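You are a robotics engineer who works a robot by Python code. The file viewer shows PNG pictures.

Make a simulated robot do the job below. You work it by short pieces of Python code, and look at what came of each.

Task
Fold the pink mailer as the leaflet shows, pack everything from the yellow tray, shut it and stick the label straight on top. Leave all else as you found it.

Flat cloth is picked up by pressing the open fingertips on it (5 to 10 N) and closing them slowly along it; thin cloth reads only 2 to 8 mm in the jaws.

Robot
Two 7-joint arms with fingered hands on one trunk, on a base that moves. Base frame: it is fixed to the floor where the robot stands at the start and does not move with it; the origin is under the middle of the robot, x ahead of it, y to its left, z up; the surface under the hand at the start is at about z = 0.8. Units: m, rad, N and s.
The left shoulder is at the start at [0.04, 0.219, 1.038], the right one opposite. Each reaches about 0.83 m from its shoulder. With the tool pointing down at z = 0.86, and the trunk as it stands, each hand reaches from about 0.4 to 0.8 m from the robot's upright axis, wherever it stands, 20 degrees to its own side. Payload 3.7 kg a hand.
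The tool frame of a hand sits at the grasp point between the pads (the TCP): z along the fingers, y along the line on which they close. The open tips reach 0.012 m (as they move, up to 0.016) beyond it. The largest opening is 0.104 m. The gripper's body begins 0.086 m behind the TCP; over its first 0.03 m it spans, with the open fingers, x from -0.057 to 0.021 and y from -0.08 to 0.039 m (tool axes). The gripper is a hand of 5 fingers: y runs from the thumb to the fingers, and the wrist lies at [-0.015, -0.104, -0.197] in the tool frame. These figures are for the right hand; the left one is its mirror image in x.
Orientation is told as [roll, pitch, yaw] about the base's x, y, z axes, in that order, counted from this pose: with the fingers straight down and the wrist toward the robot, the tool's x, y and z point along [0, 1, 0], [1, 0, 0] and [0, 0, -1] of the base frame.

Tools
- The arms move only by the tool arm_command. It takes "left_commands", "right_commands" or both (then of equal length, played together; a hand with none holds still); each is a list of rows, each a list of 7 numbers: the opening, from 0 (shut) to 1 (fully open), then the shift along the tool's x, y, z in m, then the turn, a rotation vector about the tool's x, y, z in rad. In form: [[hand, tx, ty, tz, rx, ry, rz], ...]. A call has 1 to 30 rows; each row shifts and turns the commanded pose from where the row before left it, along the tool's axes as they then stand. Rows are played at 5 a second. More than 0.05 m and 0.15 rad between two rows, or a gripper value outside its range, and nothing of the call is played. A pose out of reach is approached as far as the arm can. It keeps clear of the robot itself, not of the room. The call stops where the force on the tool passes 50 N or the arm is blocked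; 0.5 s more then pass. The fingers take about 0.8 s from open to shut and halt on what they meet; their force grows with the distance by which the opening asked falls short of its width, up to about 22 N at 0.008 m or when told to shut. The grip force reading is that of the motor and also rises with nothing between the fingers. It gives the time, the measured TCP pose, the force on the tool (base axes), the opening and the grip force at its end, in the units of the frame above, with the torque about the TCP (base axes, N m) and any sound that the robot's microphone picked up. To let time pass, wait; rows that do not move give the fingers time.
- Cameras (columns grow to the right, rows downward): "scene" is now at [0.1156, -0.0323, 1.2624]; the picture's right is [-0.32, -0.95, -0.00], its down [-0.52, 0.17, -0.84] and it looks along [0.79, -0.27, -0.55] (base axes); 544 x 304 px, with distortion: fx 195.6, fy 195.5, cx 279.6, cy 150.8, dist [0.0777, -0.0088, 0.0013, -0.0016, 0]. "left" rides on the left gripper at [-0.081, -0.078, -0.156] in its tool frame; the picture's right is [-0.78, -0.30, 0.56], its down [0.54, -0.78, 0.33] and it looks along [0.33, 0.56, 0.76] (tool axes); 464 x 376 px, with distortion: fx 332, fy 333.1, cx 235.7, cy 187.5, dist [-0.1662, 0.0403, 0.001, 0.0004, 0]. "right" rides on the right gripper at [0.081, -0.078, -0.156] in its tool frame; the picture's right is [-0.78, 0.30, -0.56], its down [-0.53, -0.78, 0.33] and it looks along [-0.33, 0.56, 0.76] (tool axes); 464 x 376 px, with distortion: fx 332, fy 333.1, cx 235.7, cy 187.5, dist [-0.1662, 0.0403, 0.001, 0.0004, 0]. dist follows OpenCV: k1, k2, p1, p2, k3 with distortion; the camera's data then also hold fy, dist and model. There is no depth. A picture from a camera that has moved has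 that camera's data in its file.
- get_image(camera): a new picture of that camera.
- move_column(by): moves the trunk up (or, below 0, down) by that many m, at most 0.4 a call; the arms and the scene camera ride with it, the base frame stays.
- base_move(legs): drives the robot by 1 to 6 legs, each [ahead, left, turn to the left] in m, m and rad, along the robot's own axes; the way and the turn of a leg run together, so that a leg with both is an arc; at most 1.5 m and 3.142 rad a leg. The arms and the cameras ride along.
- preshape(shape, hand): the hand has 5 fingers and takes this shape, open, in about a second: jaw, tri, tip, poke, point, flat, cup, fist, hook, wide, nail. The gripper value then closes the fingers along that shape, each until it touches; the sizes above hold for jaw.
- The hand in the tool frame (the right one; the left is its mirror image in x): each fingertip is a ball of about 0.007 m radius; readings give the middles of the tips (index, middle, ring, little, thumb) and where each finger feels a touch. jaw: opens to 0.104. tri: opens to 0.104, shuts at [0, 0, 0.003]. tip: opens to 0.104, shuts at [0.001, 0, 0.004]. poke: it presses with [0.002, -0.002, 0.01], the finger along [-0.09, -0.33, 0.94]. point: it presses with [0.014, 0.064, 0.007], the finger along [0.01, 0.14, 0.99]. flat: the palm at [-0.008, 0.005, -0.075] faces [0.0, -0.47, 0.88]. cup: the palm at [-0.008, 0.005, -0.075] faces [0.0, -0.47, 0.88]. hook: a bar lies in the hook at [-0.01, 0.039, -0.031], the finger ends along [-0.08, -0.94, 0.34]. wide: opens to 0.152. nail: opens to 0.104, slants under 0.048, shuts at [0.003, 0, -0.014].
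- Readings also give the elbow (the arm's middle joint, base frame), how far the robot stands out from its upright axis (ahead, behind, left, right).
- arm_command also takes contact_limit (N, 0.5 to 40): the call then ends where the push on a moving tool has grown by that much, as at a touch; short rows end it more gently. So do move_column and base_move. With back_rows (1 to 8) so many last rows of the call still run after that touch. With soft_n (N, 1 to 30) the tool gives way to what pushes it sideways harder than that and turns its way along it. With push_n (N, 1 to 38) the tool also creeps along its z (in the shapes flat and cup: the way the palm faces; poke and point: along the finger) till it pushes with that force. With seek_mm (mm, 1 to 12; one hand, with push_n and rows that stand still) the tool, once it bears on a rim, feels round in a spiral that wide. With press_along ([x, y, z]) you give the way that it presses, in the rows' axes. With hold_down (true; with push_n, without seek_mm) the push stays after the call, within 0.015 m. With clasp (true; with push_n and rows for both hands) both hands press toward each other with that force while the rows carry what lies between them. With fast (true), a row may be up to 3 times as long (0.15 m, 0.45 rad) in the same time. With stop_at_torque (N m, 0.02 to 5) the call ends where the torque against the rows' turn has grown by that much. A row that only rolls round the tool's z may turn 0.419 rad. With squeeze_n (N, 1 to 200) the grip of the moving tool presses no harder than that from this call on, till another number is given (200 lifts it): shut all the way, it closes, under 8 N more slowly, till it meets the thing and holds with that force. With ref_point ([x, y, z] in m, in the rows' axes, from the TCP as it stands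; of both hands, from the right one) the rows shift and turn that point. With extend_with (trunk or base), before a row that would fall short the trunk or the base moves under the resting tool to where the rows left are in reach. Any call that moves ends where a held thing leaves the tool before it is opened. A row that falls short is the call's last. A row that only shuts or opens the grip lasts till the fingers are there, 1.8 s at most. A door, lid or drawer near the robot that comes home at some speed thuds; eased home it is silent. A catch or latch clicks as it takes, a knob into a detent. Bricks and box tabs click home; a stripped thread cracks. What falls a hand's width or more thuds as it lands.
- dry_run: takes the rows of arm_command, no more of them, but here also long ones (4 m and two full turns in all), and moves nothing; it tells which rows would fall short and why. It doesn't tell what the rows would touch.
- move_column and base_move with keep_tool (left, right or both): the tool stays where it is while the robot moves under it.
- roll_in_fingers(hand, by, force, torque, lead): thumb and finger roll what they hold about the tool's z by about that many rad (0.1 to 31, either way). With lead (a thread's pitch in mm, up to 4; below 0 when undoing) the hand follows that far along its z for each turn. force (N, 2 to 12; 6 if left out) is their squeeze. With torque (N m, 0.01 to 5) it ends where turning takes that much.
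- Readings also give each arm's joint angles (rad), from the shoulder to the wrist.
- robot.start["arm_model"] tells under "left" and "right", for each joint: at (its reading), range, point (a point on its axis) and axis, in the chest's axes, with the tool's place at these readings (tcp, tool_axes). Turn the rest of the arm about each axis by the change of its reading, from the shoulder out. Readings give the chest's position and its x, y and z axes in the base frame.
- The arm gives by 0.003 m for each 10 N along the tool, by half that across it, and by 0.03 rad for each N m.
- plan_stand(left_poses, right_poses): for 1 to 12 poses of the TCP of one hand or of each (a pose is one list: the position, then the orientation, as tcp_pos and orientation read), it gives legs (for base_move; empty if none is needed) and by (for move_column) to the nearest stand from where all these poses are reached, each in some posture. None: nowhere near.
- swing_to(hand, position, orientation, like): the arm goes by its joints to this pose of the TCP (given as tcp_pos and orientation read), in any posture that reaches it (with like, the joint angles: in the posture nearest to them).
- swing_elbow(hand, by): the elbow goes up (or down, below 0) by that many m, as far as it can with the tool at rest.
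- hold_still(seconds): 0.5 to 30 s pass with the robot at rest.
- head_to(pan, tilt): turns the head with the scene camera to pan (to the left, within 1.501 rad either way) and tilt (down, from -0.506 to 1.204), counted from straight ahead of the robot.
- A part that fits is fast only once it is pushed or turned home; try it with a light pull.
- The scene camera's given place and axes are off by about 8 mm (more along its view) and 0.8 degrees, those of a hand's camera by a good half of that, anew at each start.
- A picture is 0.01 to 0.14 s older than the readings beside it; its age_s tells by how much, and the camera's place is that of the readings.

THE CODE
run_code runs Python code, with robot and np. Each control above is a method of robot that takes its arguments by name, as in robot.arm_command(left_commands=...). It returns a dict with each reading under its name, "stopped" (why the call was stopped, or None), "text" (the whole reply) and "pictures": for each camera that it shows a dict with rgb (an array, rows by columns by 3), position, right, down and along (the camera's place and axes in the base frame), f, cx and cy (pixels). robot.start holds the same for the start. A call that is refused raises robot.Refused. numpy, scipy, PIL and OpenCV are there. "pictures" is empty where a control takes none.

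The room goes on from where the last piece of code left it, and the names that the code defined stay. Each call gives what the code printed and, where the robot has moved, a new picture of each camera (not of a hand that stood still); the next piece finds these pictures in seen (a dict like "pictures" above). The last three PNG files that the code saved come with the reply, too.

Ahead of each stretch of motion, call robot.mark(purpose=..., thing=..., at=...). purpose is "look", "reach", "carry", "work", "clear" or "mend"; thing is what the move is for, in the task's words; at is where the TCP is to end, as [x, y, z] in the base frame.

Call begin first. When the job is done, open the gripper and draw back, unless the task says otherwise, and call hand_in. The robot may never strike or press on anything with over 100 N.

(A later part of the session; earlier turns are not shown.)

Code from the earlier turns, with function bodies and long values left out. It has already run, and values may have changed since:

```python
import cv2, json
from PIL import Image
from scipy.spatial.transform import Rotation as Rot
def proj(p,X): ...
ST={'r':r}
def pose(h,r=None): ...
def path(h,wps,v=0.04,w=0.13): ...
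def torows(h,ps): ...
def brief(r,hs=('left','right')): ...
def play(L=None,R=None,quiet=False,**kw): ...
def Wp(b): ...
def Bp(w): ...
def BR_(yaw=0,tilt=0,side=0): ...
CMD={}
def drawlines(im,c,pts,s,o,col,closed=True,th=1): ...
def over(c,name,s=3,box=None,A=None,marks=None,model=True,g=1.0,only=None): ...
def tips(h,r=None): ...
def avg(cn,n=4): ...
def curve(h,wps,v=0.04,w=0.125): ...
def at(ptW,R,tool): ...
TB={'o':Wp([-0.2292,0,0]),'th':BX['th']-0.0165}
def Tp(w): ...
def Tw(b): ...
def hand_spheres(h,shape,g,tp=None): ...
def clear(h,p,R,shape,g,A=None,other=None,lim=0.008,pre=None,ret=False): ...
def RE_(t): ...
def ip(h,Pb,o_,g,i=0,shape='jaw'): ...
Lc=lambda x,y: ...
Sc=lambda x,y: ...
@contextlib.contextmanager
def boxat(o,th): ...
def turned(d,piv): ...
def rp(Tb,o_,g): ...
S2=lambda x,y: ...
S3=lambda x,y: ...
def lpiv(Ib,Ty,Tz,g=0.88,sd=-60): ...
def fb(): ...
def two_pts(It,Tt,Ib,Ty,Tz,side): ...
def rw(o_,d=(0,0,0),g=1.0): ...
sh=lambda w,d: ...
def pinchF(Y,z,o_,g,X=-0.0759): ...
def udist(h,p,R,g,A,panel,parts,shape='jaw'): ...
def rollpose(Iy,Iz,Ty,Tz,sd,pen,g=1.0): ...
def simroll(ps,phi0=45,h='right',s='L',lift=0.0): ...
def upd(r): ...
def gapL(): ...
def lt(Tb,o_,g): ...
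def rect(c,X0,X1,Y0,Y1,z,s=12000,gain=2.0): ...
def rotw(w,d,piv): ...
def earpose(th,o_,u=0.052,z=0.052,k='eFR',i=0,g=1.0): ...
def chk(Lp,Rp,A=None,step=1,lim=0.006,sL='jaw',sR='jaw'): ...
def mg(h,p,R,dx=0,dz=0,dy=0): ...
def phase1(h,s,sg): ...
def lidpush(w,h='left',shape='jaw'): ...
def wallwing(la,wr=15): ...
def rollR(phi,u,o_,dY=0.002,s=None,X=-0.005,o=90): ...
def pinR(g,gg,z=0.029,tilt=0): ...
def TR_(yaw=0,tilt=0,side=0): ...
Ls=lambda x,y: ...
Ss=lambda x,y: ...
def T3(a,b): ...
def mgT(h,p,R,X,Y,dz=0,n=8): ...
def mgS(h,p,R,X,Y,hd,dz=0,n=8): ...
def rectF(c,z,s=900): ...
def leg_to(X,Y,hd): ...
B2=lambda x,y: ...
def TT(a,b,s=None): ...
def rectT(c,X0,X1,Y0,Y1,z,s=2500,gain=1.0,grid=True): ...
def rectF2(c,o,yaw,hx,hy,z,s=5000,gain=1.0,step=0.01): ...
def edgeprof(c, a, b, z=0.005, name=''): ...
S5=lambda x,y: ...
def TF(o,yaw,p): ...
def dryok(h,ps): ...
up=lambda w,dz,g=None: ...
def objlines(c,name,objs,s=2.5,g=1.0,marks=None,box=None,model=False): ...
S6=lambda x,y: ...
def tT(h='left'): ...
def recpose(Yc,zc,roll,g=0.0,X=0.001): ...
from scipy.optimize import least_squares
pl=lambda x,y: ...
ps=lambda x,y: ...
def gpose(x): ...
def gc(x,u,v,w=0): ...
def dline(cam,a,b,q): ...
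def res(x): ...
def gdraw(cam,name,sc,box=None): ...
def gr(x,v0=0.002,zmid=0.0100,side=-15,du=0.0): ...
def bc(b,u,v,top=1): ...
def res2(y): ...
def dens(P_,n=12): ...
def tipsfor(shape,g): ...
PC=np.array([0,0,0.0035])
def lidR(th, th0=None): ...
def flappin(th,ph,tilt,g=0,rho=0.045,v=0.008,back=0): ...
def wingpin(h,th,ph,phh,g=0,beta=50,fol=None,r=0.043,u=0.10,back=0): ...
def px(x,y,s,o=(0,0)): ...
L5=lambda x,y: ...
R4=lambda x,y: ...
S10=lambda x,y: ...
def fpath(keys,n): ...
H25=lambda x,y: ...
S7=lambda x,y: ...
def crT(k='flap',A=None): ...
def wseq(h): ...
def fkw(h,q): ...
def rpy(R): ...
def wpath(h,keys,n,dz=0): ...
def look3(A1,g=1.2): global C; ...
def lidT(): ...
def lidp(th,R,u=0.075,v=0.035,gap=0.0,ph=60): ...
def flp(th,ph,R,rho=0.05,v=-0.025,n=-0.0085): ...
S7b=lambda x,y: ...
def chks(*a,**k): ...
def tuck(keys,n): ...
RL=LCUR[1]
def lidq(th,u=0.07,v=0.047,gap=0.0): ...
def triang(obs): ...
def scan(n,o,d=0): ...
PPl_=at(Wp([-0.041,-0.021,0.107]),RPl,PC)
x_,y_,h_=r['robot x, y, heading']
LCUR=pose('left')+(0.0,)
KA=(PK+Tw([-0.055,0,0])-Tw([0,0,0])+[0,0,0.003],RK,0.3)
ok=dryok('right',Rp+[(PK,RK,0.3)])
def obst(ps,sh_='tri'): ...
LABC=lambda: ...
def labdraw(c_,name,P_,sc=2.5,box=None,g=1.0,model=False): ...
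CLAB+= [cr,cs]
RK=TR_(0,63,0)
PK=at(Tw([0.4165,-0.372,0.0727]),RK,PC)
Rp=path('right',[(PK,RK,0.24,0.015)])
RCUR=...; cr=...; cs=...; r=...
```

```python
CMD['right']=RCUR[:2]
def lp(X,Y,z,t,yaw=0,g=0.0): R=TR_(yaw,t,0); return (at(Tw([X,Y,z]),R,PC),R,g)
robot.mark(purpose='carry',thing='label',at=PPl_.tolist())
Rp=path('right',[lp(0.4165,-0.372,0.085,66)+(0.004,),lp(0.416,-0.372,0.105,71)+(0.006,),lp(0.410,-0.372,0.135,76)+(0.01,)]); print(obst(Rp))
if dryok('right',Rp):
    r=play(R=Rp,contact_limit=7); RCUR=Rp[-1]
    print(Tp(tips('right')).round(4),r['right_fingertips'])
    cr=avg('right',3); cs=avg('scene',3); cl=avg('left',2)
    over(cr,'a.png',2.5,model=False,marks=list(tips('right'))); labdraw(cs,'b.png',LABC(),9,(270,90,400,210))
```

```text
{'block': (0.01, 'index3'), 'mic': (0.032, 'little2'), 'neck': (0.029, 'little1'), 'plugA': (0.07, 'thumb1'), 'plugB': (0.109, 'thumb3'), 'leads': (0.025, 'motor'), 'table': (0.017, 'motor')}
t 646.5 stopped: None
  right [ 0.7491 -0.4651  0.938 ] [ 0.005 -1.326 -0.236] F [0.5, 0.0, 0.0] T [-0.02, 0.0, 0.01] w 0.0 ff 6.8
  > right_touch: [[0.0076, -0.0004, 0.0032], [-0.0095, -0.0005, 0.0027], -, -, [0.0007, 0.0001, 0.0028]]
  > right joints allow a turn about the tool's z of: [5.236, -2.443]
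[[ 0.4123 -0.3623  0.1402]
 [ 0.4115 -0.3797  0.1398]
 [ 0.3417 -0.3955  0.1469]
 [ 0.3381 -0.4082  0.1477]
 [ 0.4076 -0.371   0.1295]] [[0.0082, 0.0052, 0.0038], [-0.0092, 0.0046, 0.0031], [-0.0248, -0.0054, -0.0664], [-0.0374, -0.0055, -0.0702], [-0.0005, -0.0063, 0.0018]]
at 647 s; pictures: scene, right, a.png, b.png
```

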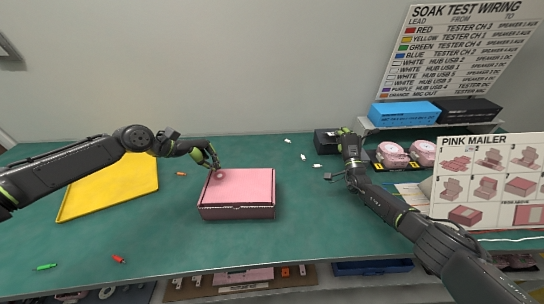

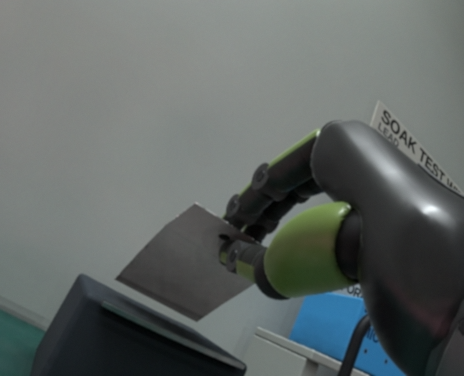

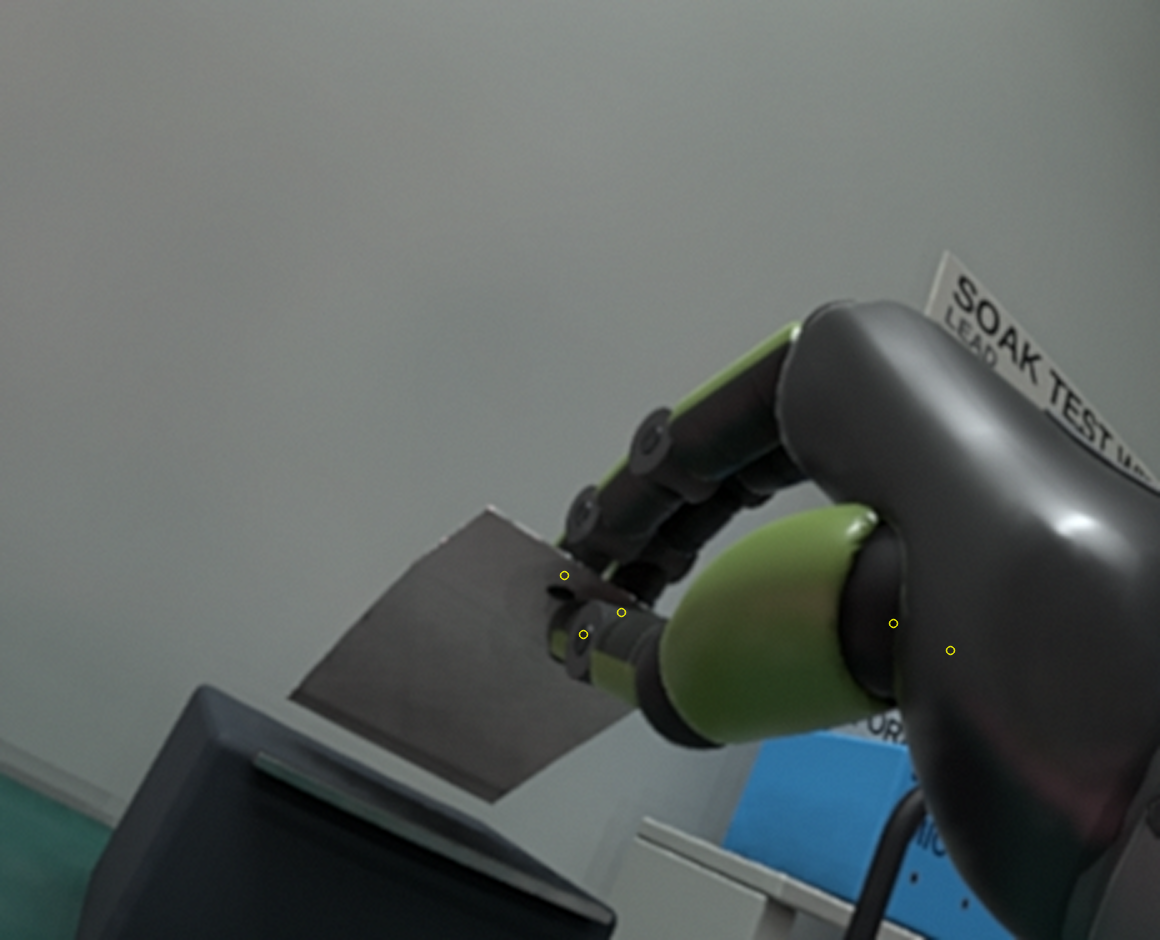

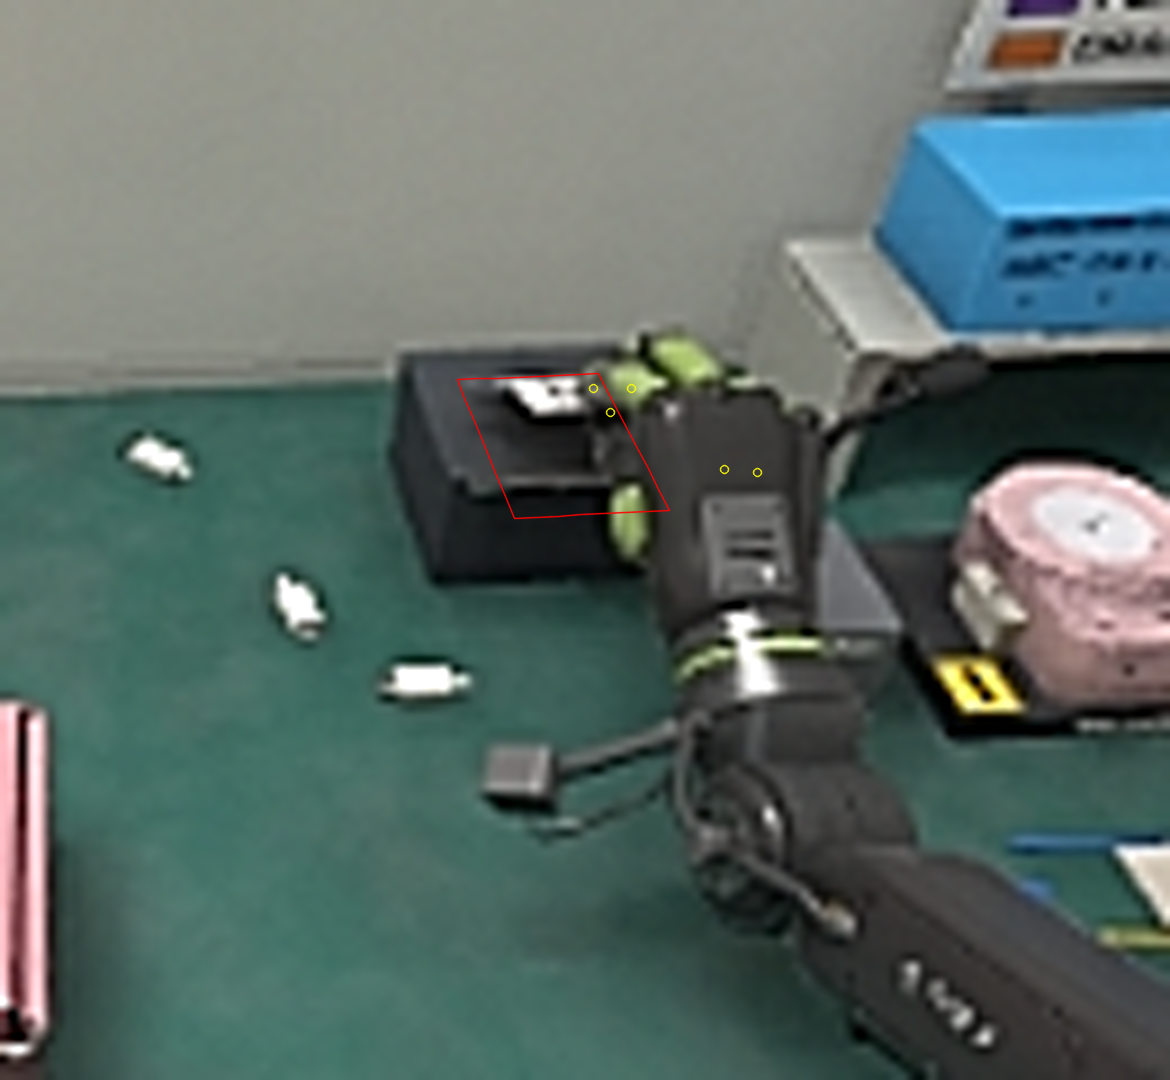

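```python
LL,LWd=0.114,0.075
def labshape(x,p,R,n=24):
    # x: lateral, depth, yaw, roll, a0, k ; returns left and right edge points (world)
    t=(np.arange(n)+0.5)/n; s0=x[1]; tt=np.clip((t*LL-s0)/(LL-s0),0,1); a=x[4]+x[5]*(1-(1-tt)**x[6])
    c=np.vstack([[0,0,0],np.cumsum(np.c_[np.zeros(n),-np.sin(a),np.cos(a)]*LL/n,0)]); c=c-np.array([0,np.interp(s0,np.linspace(0,LL,n+1),c[:,1]),np.interp(s0,np.linspace(0,LL,n+1),c[:,2])])
    M=Rot.from_euler('yz',[x[2],x[3]]).as_matrix()
    return [p+(PC+(c+[x[0]+sg*LWd/2,0,0])@M.T)@R.T for sg in(1,-1)]
def dcurve(cam,P_,q):
    U=proj(cam,P_); A_=U[:-1];B_=U[1:]; d=B_-A_; t=np.clip(((q-A_)*d).sum(1)/(d*d).sum(1),0,1); e=q-(A_+d*t[:,None]); i=np.linalg.norm(e,axis=1).argmin(); return (d[i,0]*e[i,1]-d[i,1]*e[i,0])/np.linalg.norm(d[i])
pr,Rr=pose('right')
def resl(x):
    Lf,Rt_=labshape(x,pr,Rr); o=[]
    o+=list(proj(cr,Lf[0])[0]-H25(490,507))+list(proj(cr,Lf[-1])[0]-H25(287,698))+list(proj(cr,Rt_[-1])[0]-H25(492,802))
    for q in((412,567),(355,625),(325,660)): o.append(dcurve(cr,Lf,H25(*q)))
    for q in((635,712),(560,755)): o.append(dcurve(cr,Rt_,H25(*q)))
    o.append(dcurve(cr,np.array([Lf[0]+(Rt_[0]-Lf[0])*t for t in np.linspace(0,1,10)]),H25(640,602)))
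    o+=[x[0]/0.003,(x[1]-0.013)/0.003,x[2]/0.1,x[3]/0.05,x[4]/0.1,(x[6]-2.5)/1]
    return np.array(o)
sol=least_squares(resl,[0,0.013,0,0,0,0.4,2.5],x_scale=[.001,.001,.02,.02,.02,.05,.3]); XL=sol.x; print(XL[:2],np.degrees(XL[2:6]),XL[6],sol.fun.round(1))
Lf,Rt_=labshape(XL,pr,Rr); print(Tp(Lf[::6]).round(4),Tp(Rt_[::6]).round(4))
labdraw(cr,'a.png',np.vstack([Lf,Rt_[::-1]]),6,(100,170,300,340),g=1.4)
```

```text
[-0.0008  0.0153] [-0.6434  0.2164  4.0707 18.8993] 2.570289256083791 [-0.1 -0.1  0.2  0.1  0.1  0.   0.5  0.1 -0.7 -0.5  0.3 -0.3 -0.3  0.8 -0.1  0.1  0.7  0.1]
[[ 0.3966 -0.3337  0.1401]
 [ 0.4234 -0.3339  0.1305]
 [ 0.4484 -0.3341  0.1169]
 [ 0.4719 -0.3343  0.1007]
 [ 0.4947 -0.3344  0.0836]] [[ 0.3959 -0.4087  0.1399]
 [ 0.4228 -0.4089  0.1304]
 [ 0.4478 -0.4091  0.1167]
 [ 0.4712 -0.4092  0.1006]
 [ 0.4941 -0.4094  0.0835]]
at 647 s; pictures: a.png
```

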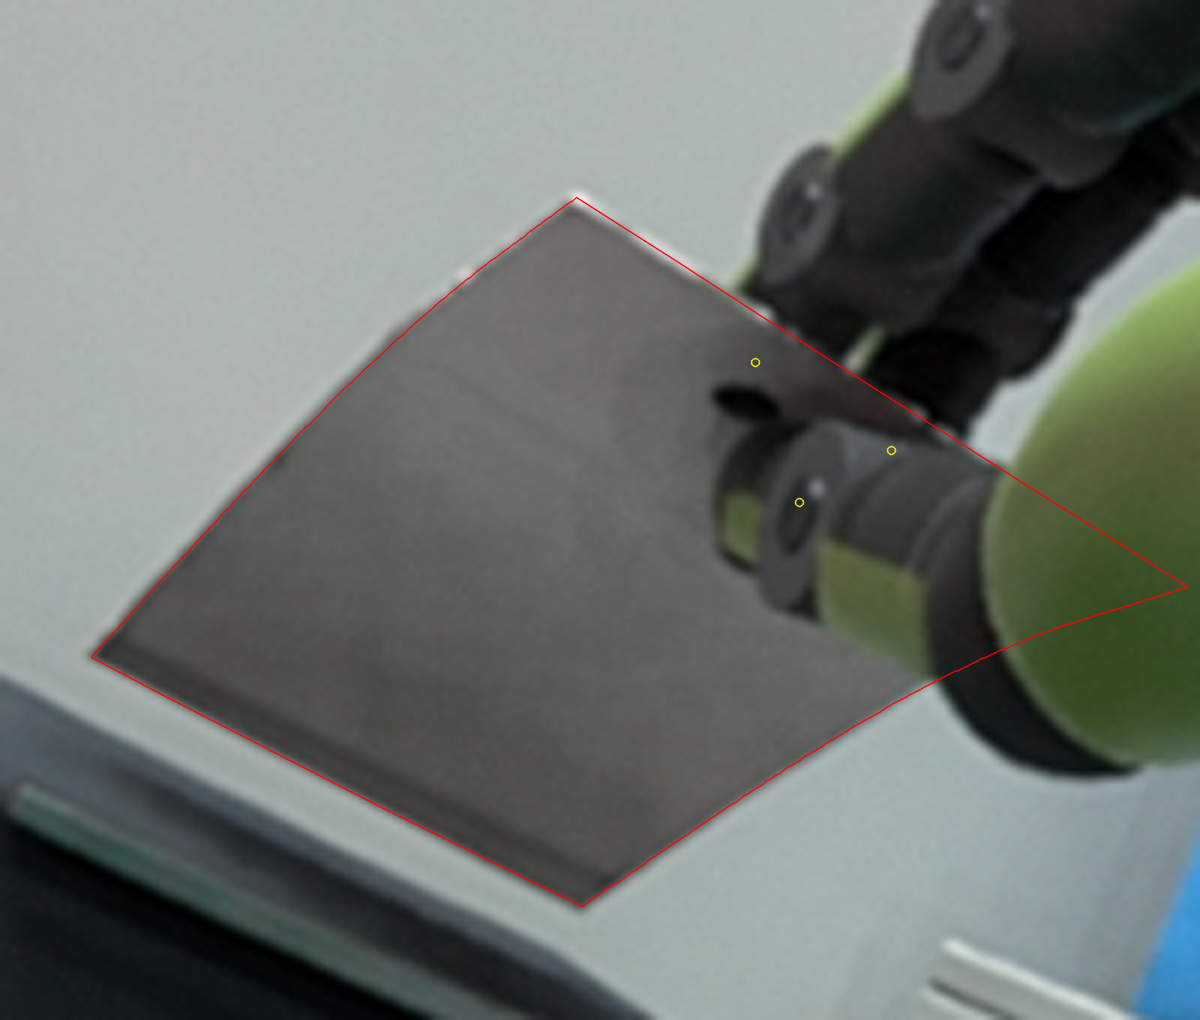

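```python
CMD['right']=RCUR[:2]
def bpn(X,Y,z,t,yaw=0,g=0.0): R=BR_(yaw,t,0); return (at(Wp([X,Y,z]),R,PC),R,g)
AB=bpn(-0.025,-0.020,0.153,76,0.5)
Rp=curve('right',[lp(0.385,-0.355,0.165,76),lp(0.275,-0.21,0.178,76,-2),bpn(-0.022,-0.06,0.172,76),AB],v=0.03)
o=chks(None,Rp,lim=0.01,sL='tri',sR='tri'); print(obst(Rp),len(Rp))
if dryok('right',Rp+[bpn(-0.036,-0.02,0.106,68),bpn(-0.10,-0.02,0.112,68)]) and not o:
    r=play(R=Rp); RCUR=AB
    C={k:avg(k,3) for k in('scene','left','right')}; cl,cr,cs=C['left'],C['right'],C['scene']
    Lf,Rt_=labshape(XL,*pose('right')); OL=np.vstack([Lf,Rt_[::-1]]); print(Bp(Lf[[0,-1]]).round(4),Bp(Rt_[[0,-1]]).round(4))
    labdraw(cl,'a.png',OL,model=True); labdraw(cs,'b.png',OL,9,(170,130,310,250),model=True); labdraw(cr,'c.png',OL,model=True,g=1.2)
```

```text
{'block': (0.082, 'thumb3'), 'mic': (0.091, 'wrist'), 'neck': (0.046, 'little1'), 'plugA': (0.128, 'thumb1'), 'plugB': (0.16, 'thumb3'), 'leads': (0.06, 'motor'), 'table': (0.051, 'motor')} 16
t 650.8 stopped: None
  right [ 0.6206 -0.051   0.9539] [ 0.001 -1.327 -0.305] F [-0.7, -0.7, -0.1] T [-0.04, -0.04, 0.01] w 0.0 ff 7.0
  > right_touch: [[0.0089, 0.0004, 0.0024], [-0.0079, -0.0024, 0.0026], -, -, [-0.0001, -0.0012, 0.0025]]
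  > right joints allow a turn about the tool's z of: [0.175, -4.189]
[[-0.0392  0.0179  0.1559]
 [ 0.059   0.0171  0.0996]] [[-0.0399 -0.0571  0.1558]
 [ 0.0583 -0.0579  0.0995]]
at 651 s; pictures: scene, right, a.png, b.png, c.png
```

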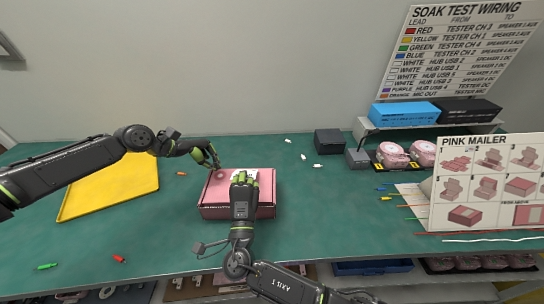

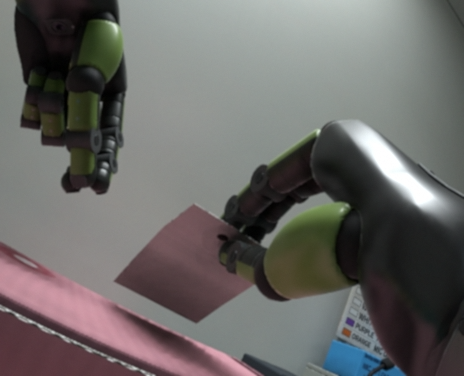

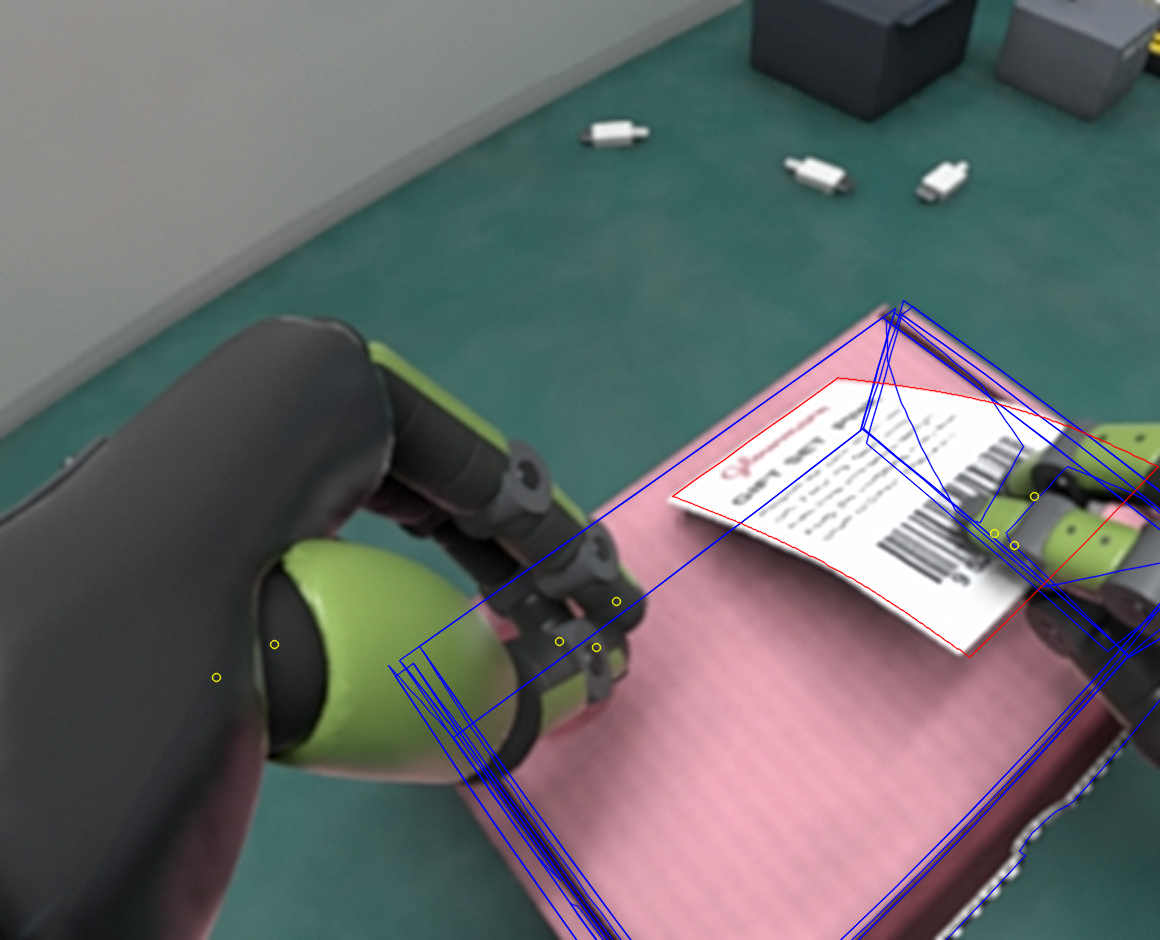

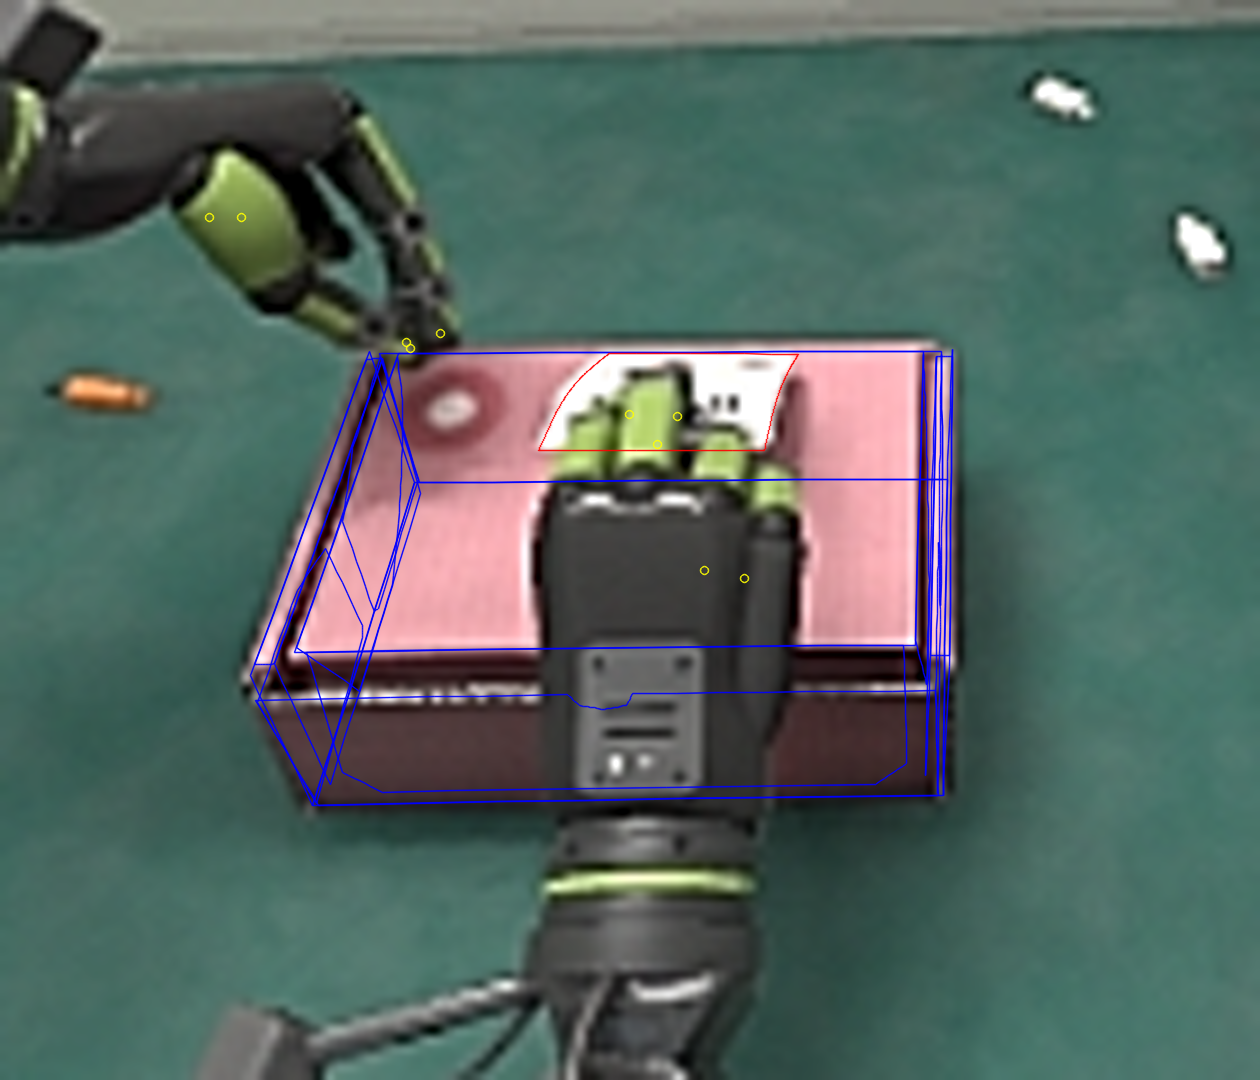

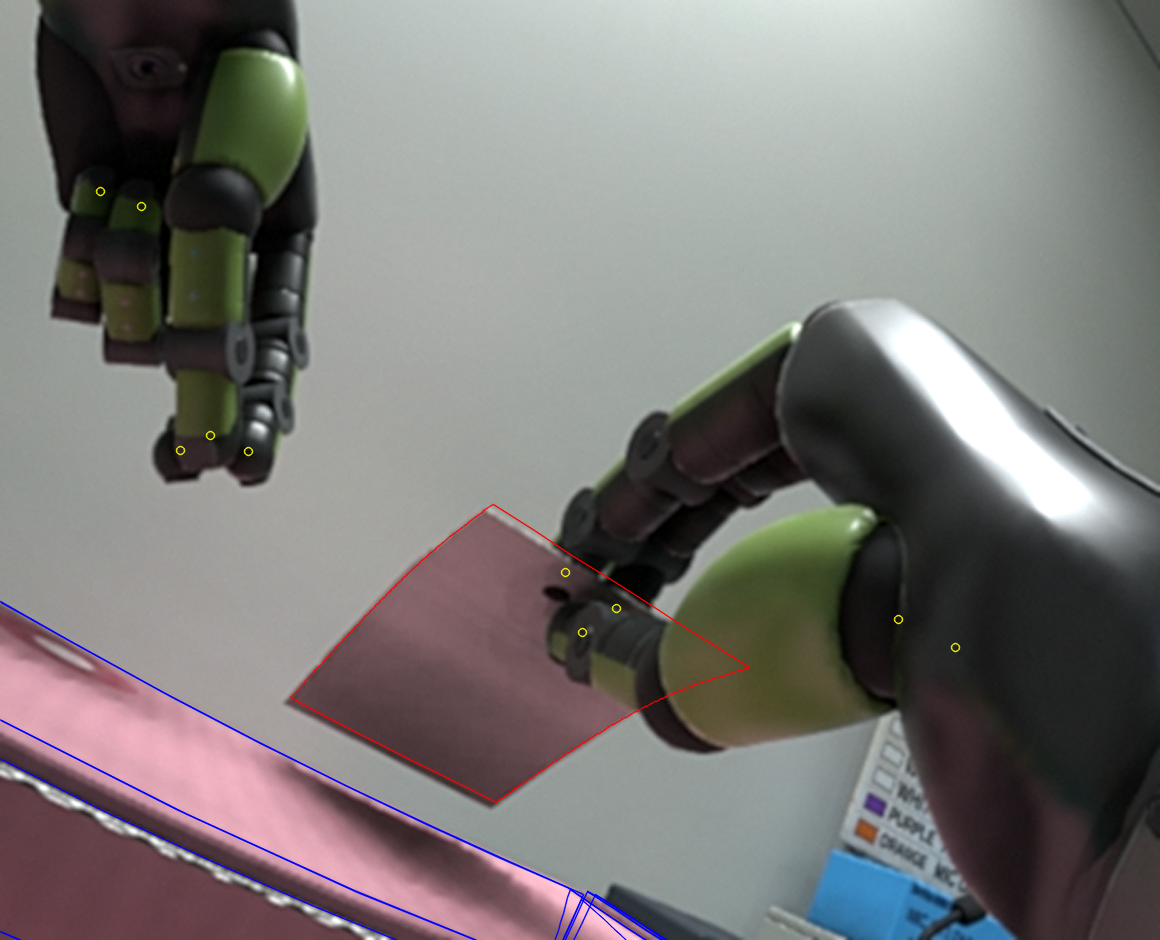

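```python
def lidplan(c_,name,z=0.0855,s_=4500,g=1.0,lab=None):
    im=rect(c_,-0.1,0.1,-0.13,0.13,z,s_,g).copy()
    P2=lambda X,Y:(int(round((0.13-Y)*s_)),int(round((0.1-X)*s_)))
    for X in(0.078,-0.066): cv2.line(im,P2(X,0.125),P2(X,-0.125),(0,0,255),1)
    for Y in(0.107,-0.107): cv2.line(im,P2(0.095,Y),P2(-0.095,Y),(0,0,255),1)
    if lab: cv2.rectangle(im,P2(lab[0]+0.057,lab[1]+0.0375),P2(lab[0]-0.057,lab[1]-0.0375),(255,0,0),1)
    Image.fromarray(im).save(name); return im
lidplan(cl,'a.png',lab=(0.003,-0.021)); lidplan(cs,'b.png',lab=(0.003,-0.021))
```

```text
at 651 s; pictures: a.png, b.png
```

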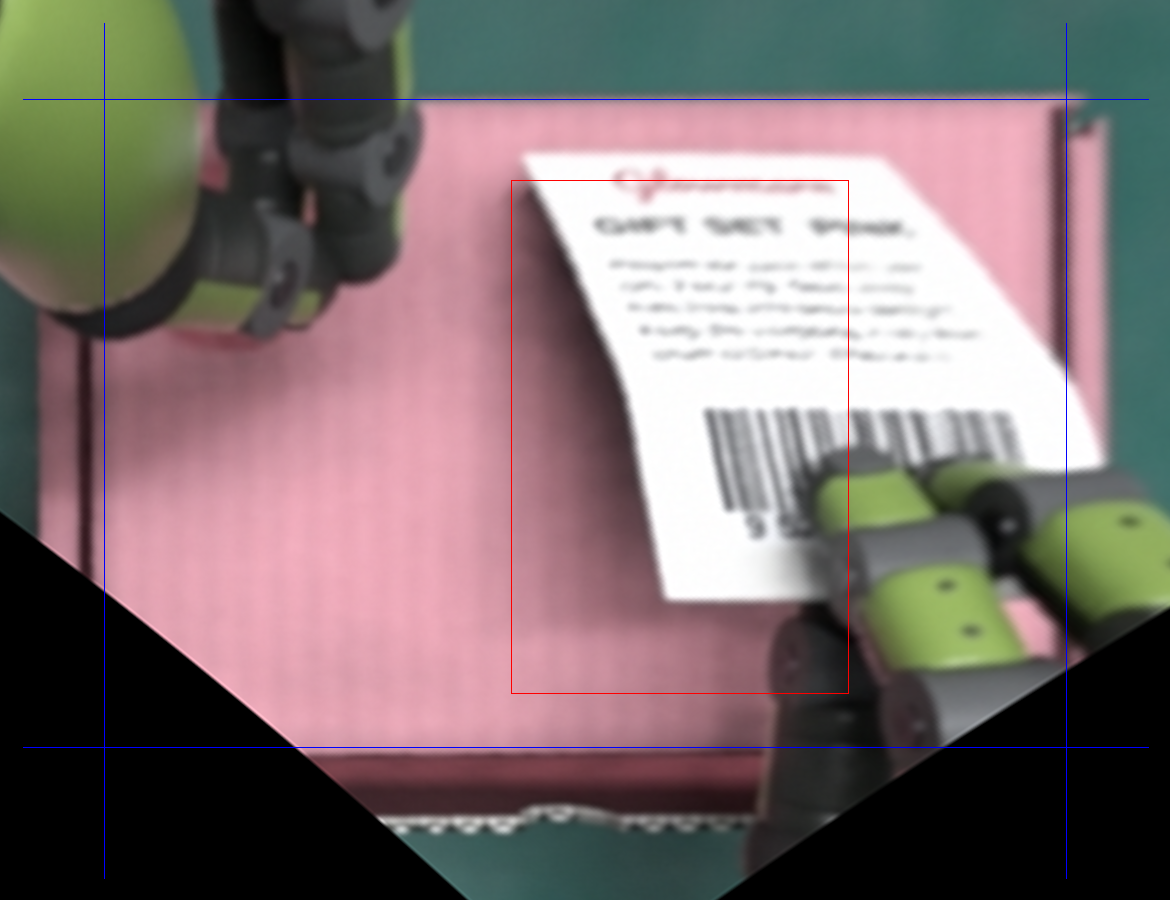

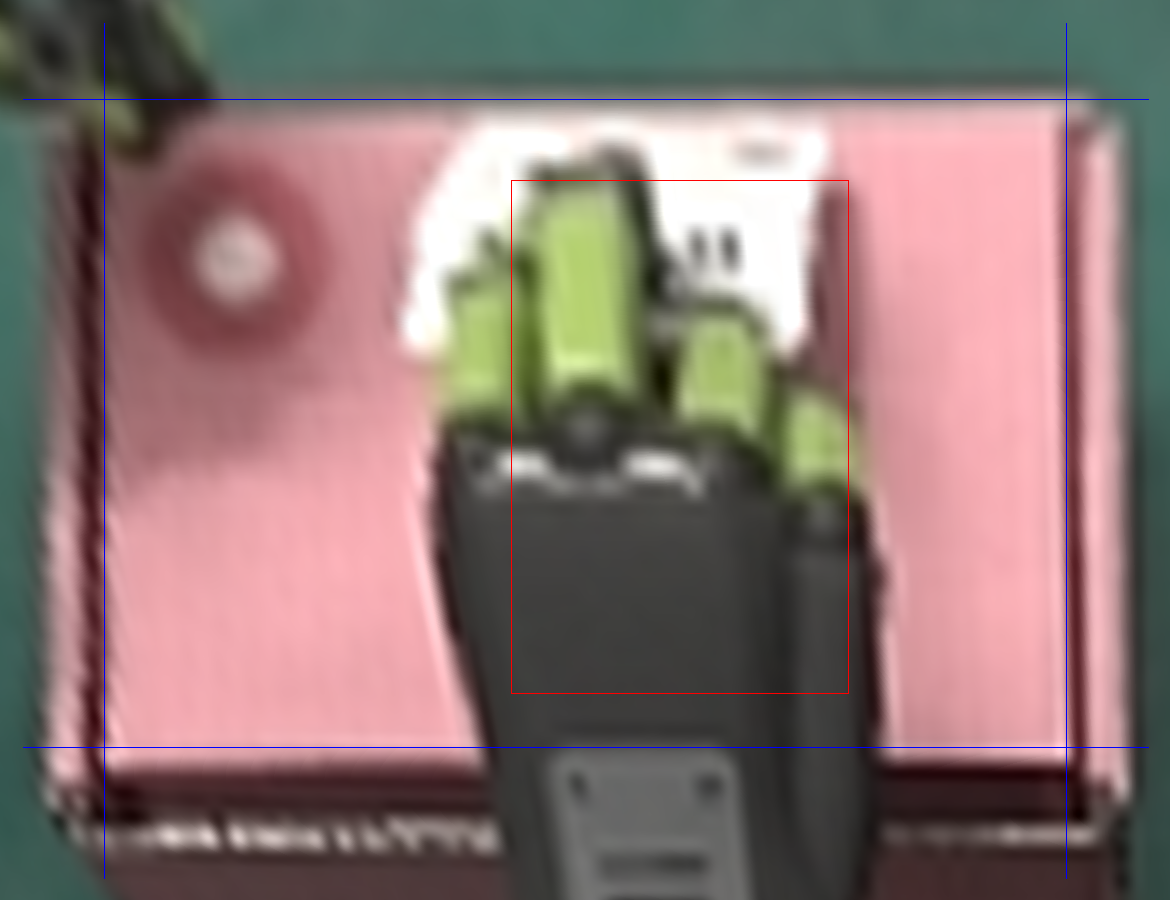

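```python
CMD['right']=RCUR[:2]; CMD['left']=None
YL=-0.0208; yw=1.1
Rp=path('right',[bpn(-0.0243,YL,0.146,76,yw)+(0.007,),bpn(-0.0243,YL,0.139,76,yw)+(0.004,),bpn(-0.028,YL,0.130,75,yw)+(0.005,),bpn(-0.0312,YL,0.121,73,yw)+(0.005,),bpn(-0.0335,YL,0.113,70.5,yw)+(0.005,),bpn(-0.035,YL,0.1065,68,yw)+(0.004,)])
TL=np.array(ST['r']['left_fingertips'])[[0,1,4]]
def lpin(X,Y,z):
    p=at(Wp([X,Y,z]),RL,TL[1]); d=min(Bp(p+RL@t)[2] for t in TL); return (p+[0,0,z+0.0075-d],RL,0.0)
HV=lpin(0.044,YL,0.108)
n=len(Rp); Lc_=curve('left',[(Wp([0.045,0.03,0.145]),RL,0),HV],v=0.018); Lp=[LCUR]*(n-len(Lc_))+Lc_
o=chks(Lp,Rp,lim=0.004,sL='tri',sR='tri')
e=Rp[-1]; print(clear('right',e[0],e[1],'tri',0.14,lim=0.012),n,len(Lc_))
t=robot.dry_run(left_commands=torows('left',Lp),right_commands=torows('right',Rp))['text']; print(t[:100])
if 'fall short' not in t and not o:
    r=play(L=Lp,R=Rp); LCUR,RCUR=HV,Rp[-1]
    print(Bp(pose('right')[0]+pose('right')[1]@PC))
    C={k:avg(k,3) for k in('scene','left','right')}; cl,cr,cs=C['left'],C['right'],C['scene']
    lidplan(cl,'a.png',lab=(0.003,-0.021)); lidplan(cs,'b.png',lab=(0.003,-0.021)); over(cr,'c.png',2.5,model=False,g=1.2)
```

```text
thumb3/lid- 2, thumb2/lid- 5, thumb2/flap- 5, thumb2/F+ 6, thumb2/flap+ 6, thumb2/F- 6, thumb3/flap+ 7 12 7
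every row is in reach
left fingertips at the last pose, as now bent (base frame): [[0.68, -0.089, 0.
t 653.8 stopped: None
  left [ 0.6819 -0.0785  0.925 ] [-0.525 -0.001 -0.65 ] F [0.3, 0.6, -0.4] T [0.04, -0.01, -0.02] w 0.0 ff 6.8
  right [ 0.6111 -0.051   0.9103] [-0.008 -1.187 -0.283] F [0.2, -0.6, -0.4] T [-0.04, -0.01, 0.03] w 0.0 ff 6.8
  > right_touch: [[0.0091, 0.0005, 0.0034], [-0.0086, -0.0004, 0.0037], -, -, [-0.0001, -0.0012, 0.0025]]
  > left joints allow a turn about the tool's z of: [1.396, -2.269]
  > right joints allow a turn about the tool's z of: [0.175, -4.189]
[-0.0342 -0.0218  0.1071]
at 654 s; pictures: scene, right, left, a.png, b.png, c.png
```

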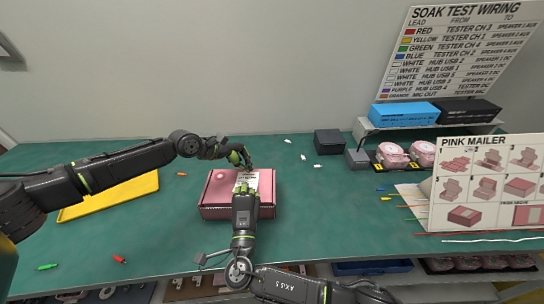

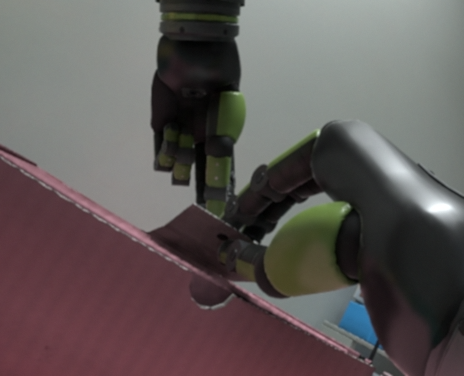

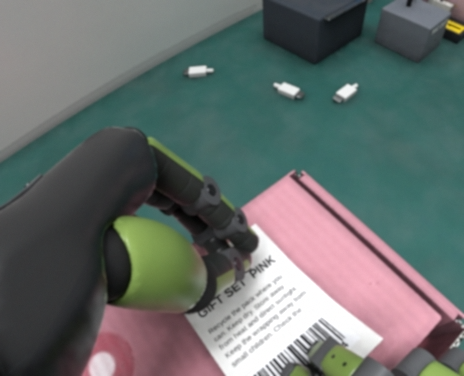

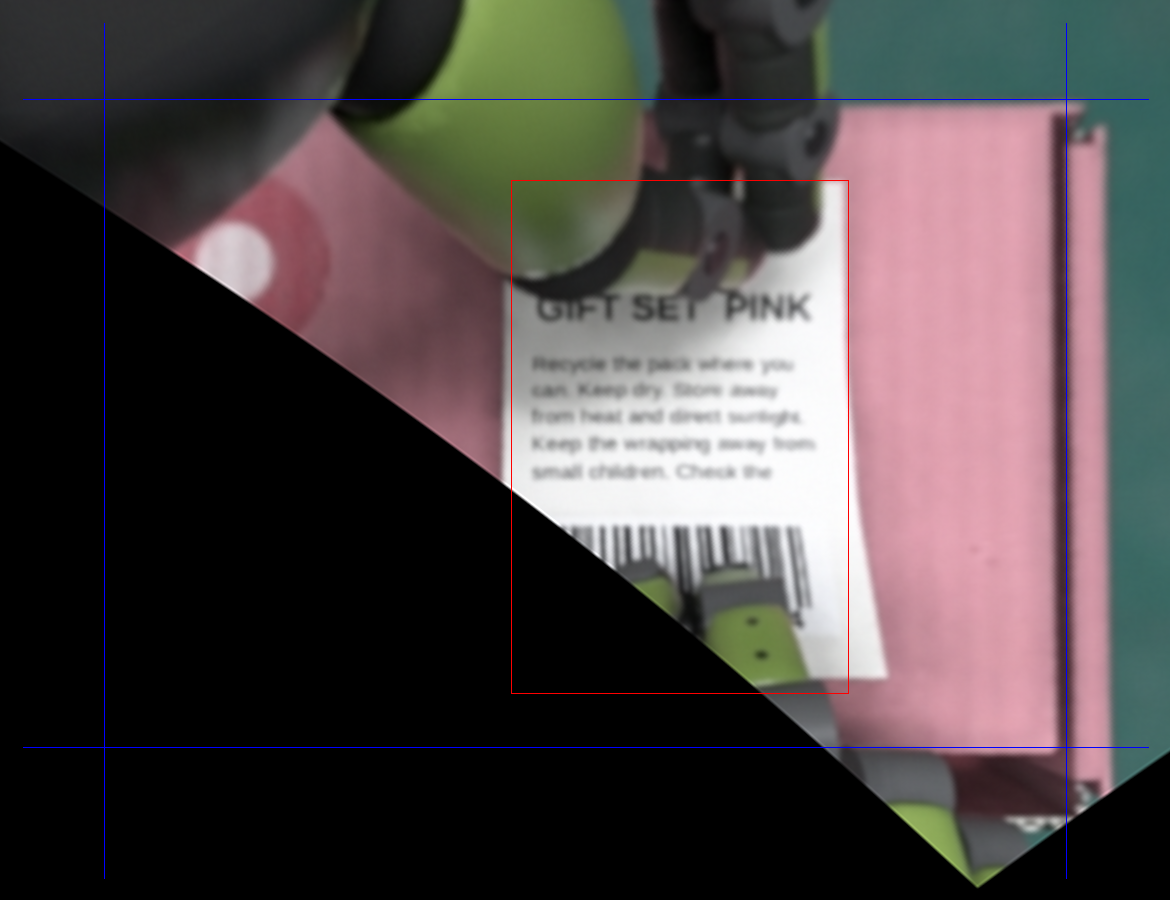

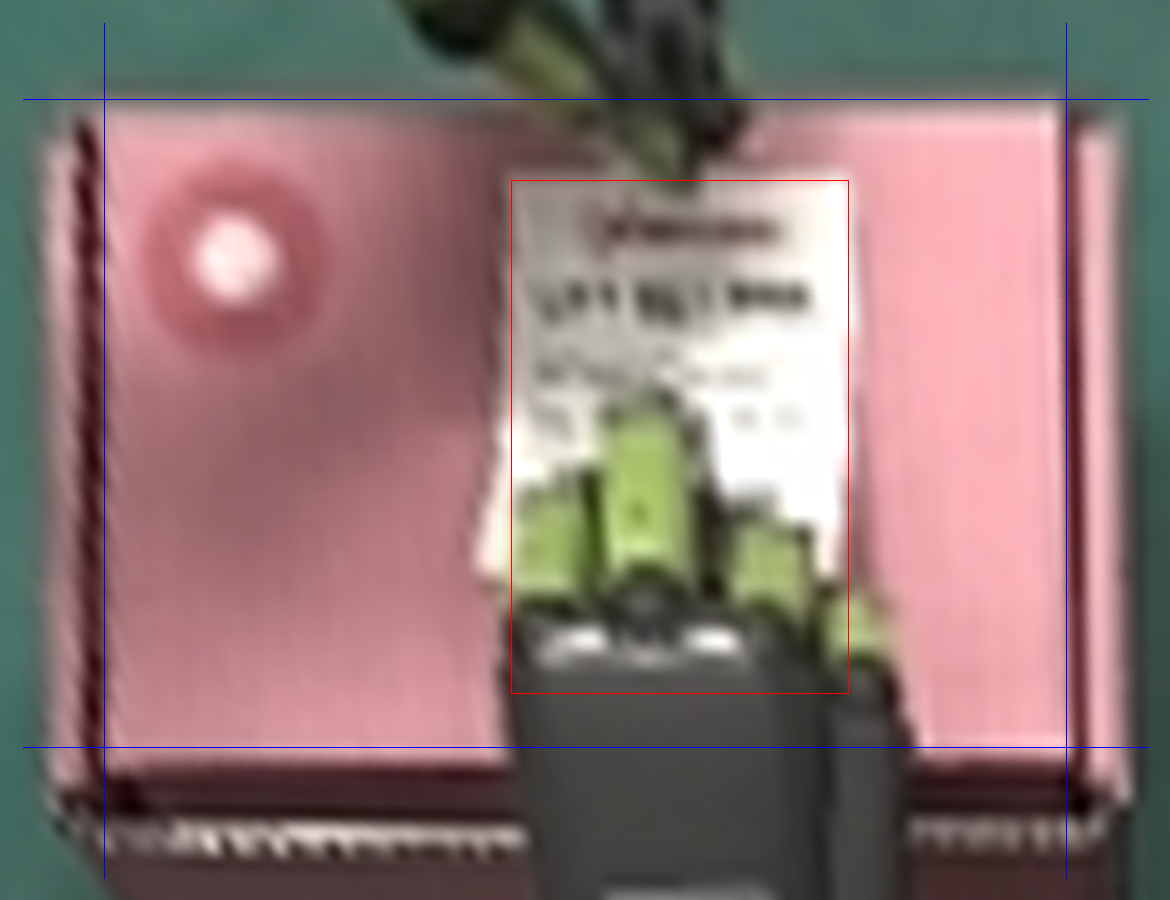

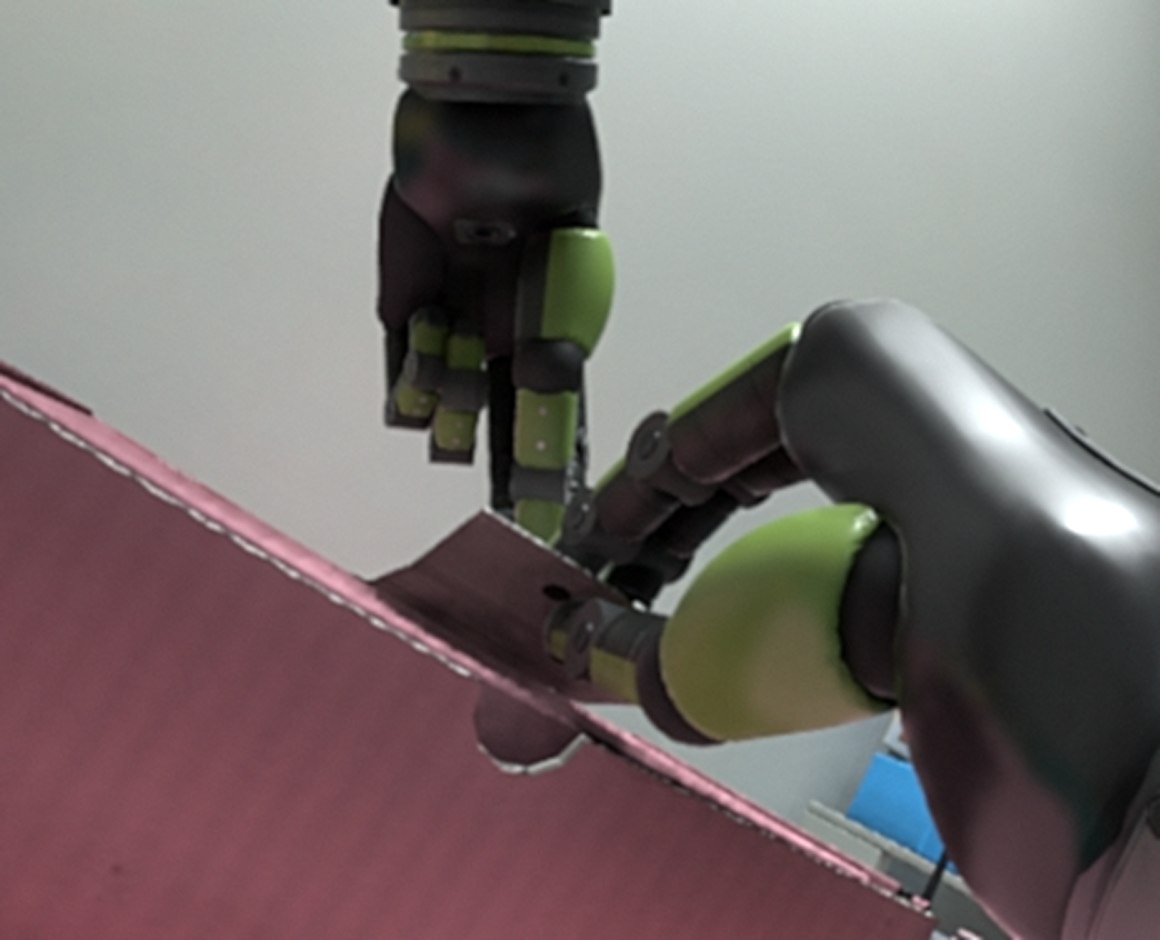

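```python
CMD['left']=LCUR[:2]
PN=lpin(0.046,YL,0.0825)
robot.mark(purpose='work',thing='press the label onto the lid',at=PN[0].tolist())
r=play(L=path('left',[lpin(0.046,YL,0.093)+(0.008,),PN+(0.003,)]),contact_limit=6); fb()
LCUR=pose('left')+(0.0,)
r=upd(robot.hold_still(seconds=0.5)); brief(r,['left']); fb()
cl=avg('left',2); lidplan(cl,'a.png',lab=(0.003,-0.021))
```

```text
off left [-0.0009 -0.0021  0.0026] 0.006
t 655.5 stopped: None
  left [ 0.6841 -0.0808  0.9021] [-0.526 -0.002 -0.65 ] F [-0.4, -1.1, 2.9] T [-0.01, -0.03, 0.02] w 0.0 ff 6.8
  > right_touch: [[0.0088, 0.0002, 0.0024], [-0.0084, -0.0005, 0.0036], -, -, [0.0009, -0.0007, 0.0037]]
  > left joints allow a turn about the tool's z of: [1.222, -2.269]
FL [-0.  -1.2  2.9] FR [0.7 0.  0.4]
 cL None 
 cR [[-0.0354, -0.0131, 0.108], [-0.0343, -0.0303, 0.107], None, None, [-0.0344, -0.021, 0.1067]]
t 656.0 stopped: None
  left [ 0.6842 -0.0808  0.9021] [-0.528 -0.002 -0.649] F [0.3, -0.3, 3.6] T [0.04, -0.01, 0.02] w 0.0 ff 7.0
  > left_mean force: [-0.3, -0.32, 2.83]
  > right_mean force: [0.23, -0.22, 0.36]
  > right_touch: [[0.0095, 0.0005, 0.0032], [-0.0086, -0.0003, 0.0036], -, -, [0.0011, -0.0008, 0.0022]]
FL [ 0.4 -0.2  3.6] FR [ 0.3  0.7 -0.1]
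 cL None 
 cR [[-0.0346, -0.0123, 0.108], [-0.0342, -0.0304, 0.1072], None, None, [-0.0359, -0.0207, 0.1072]]
at 656 s; pictures: scene, left, a.png
```

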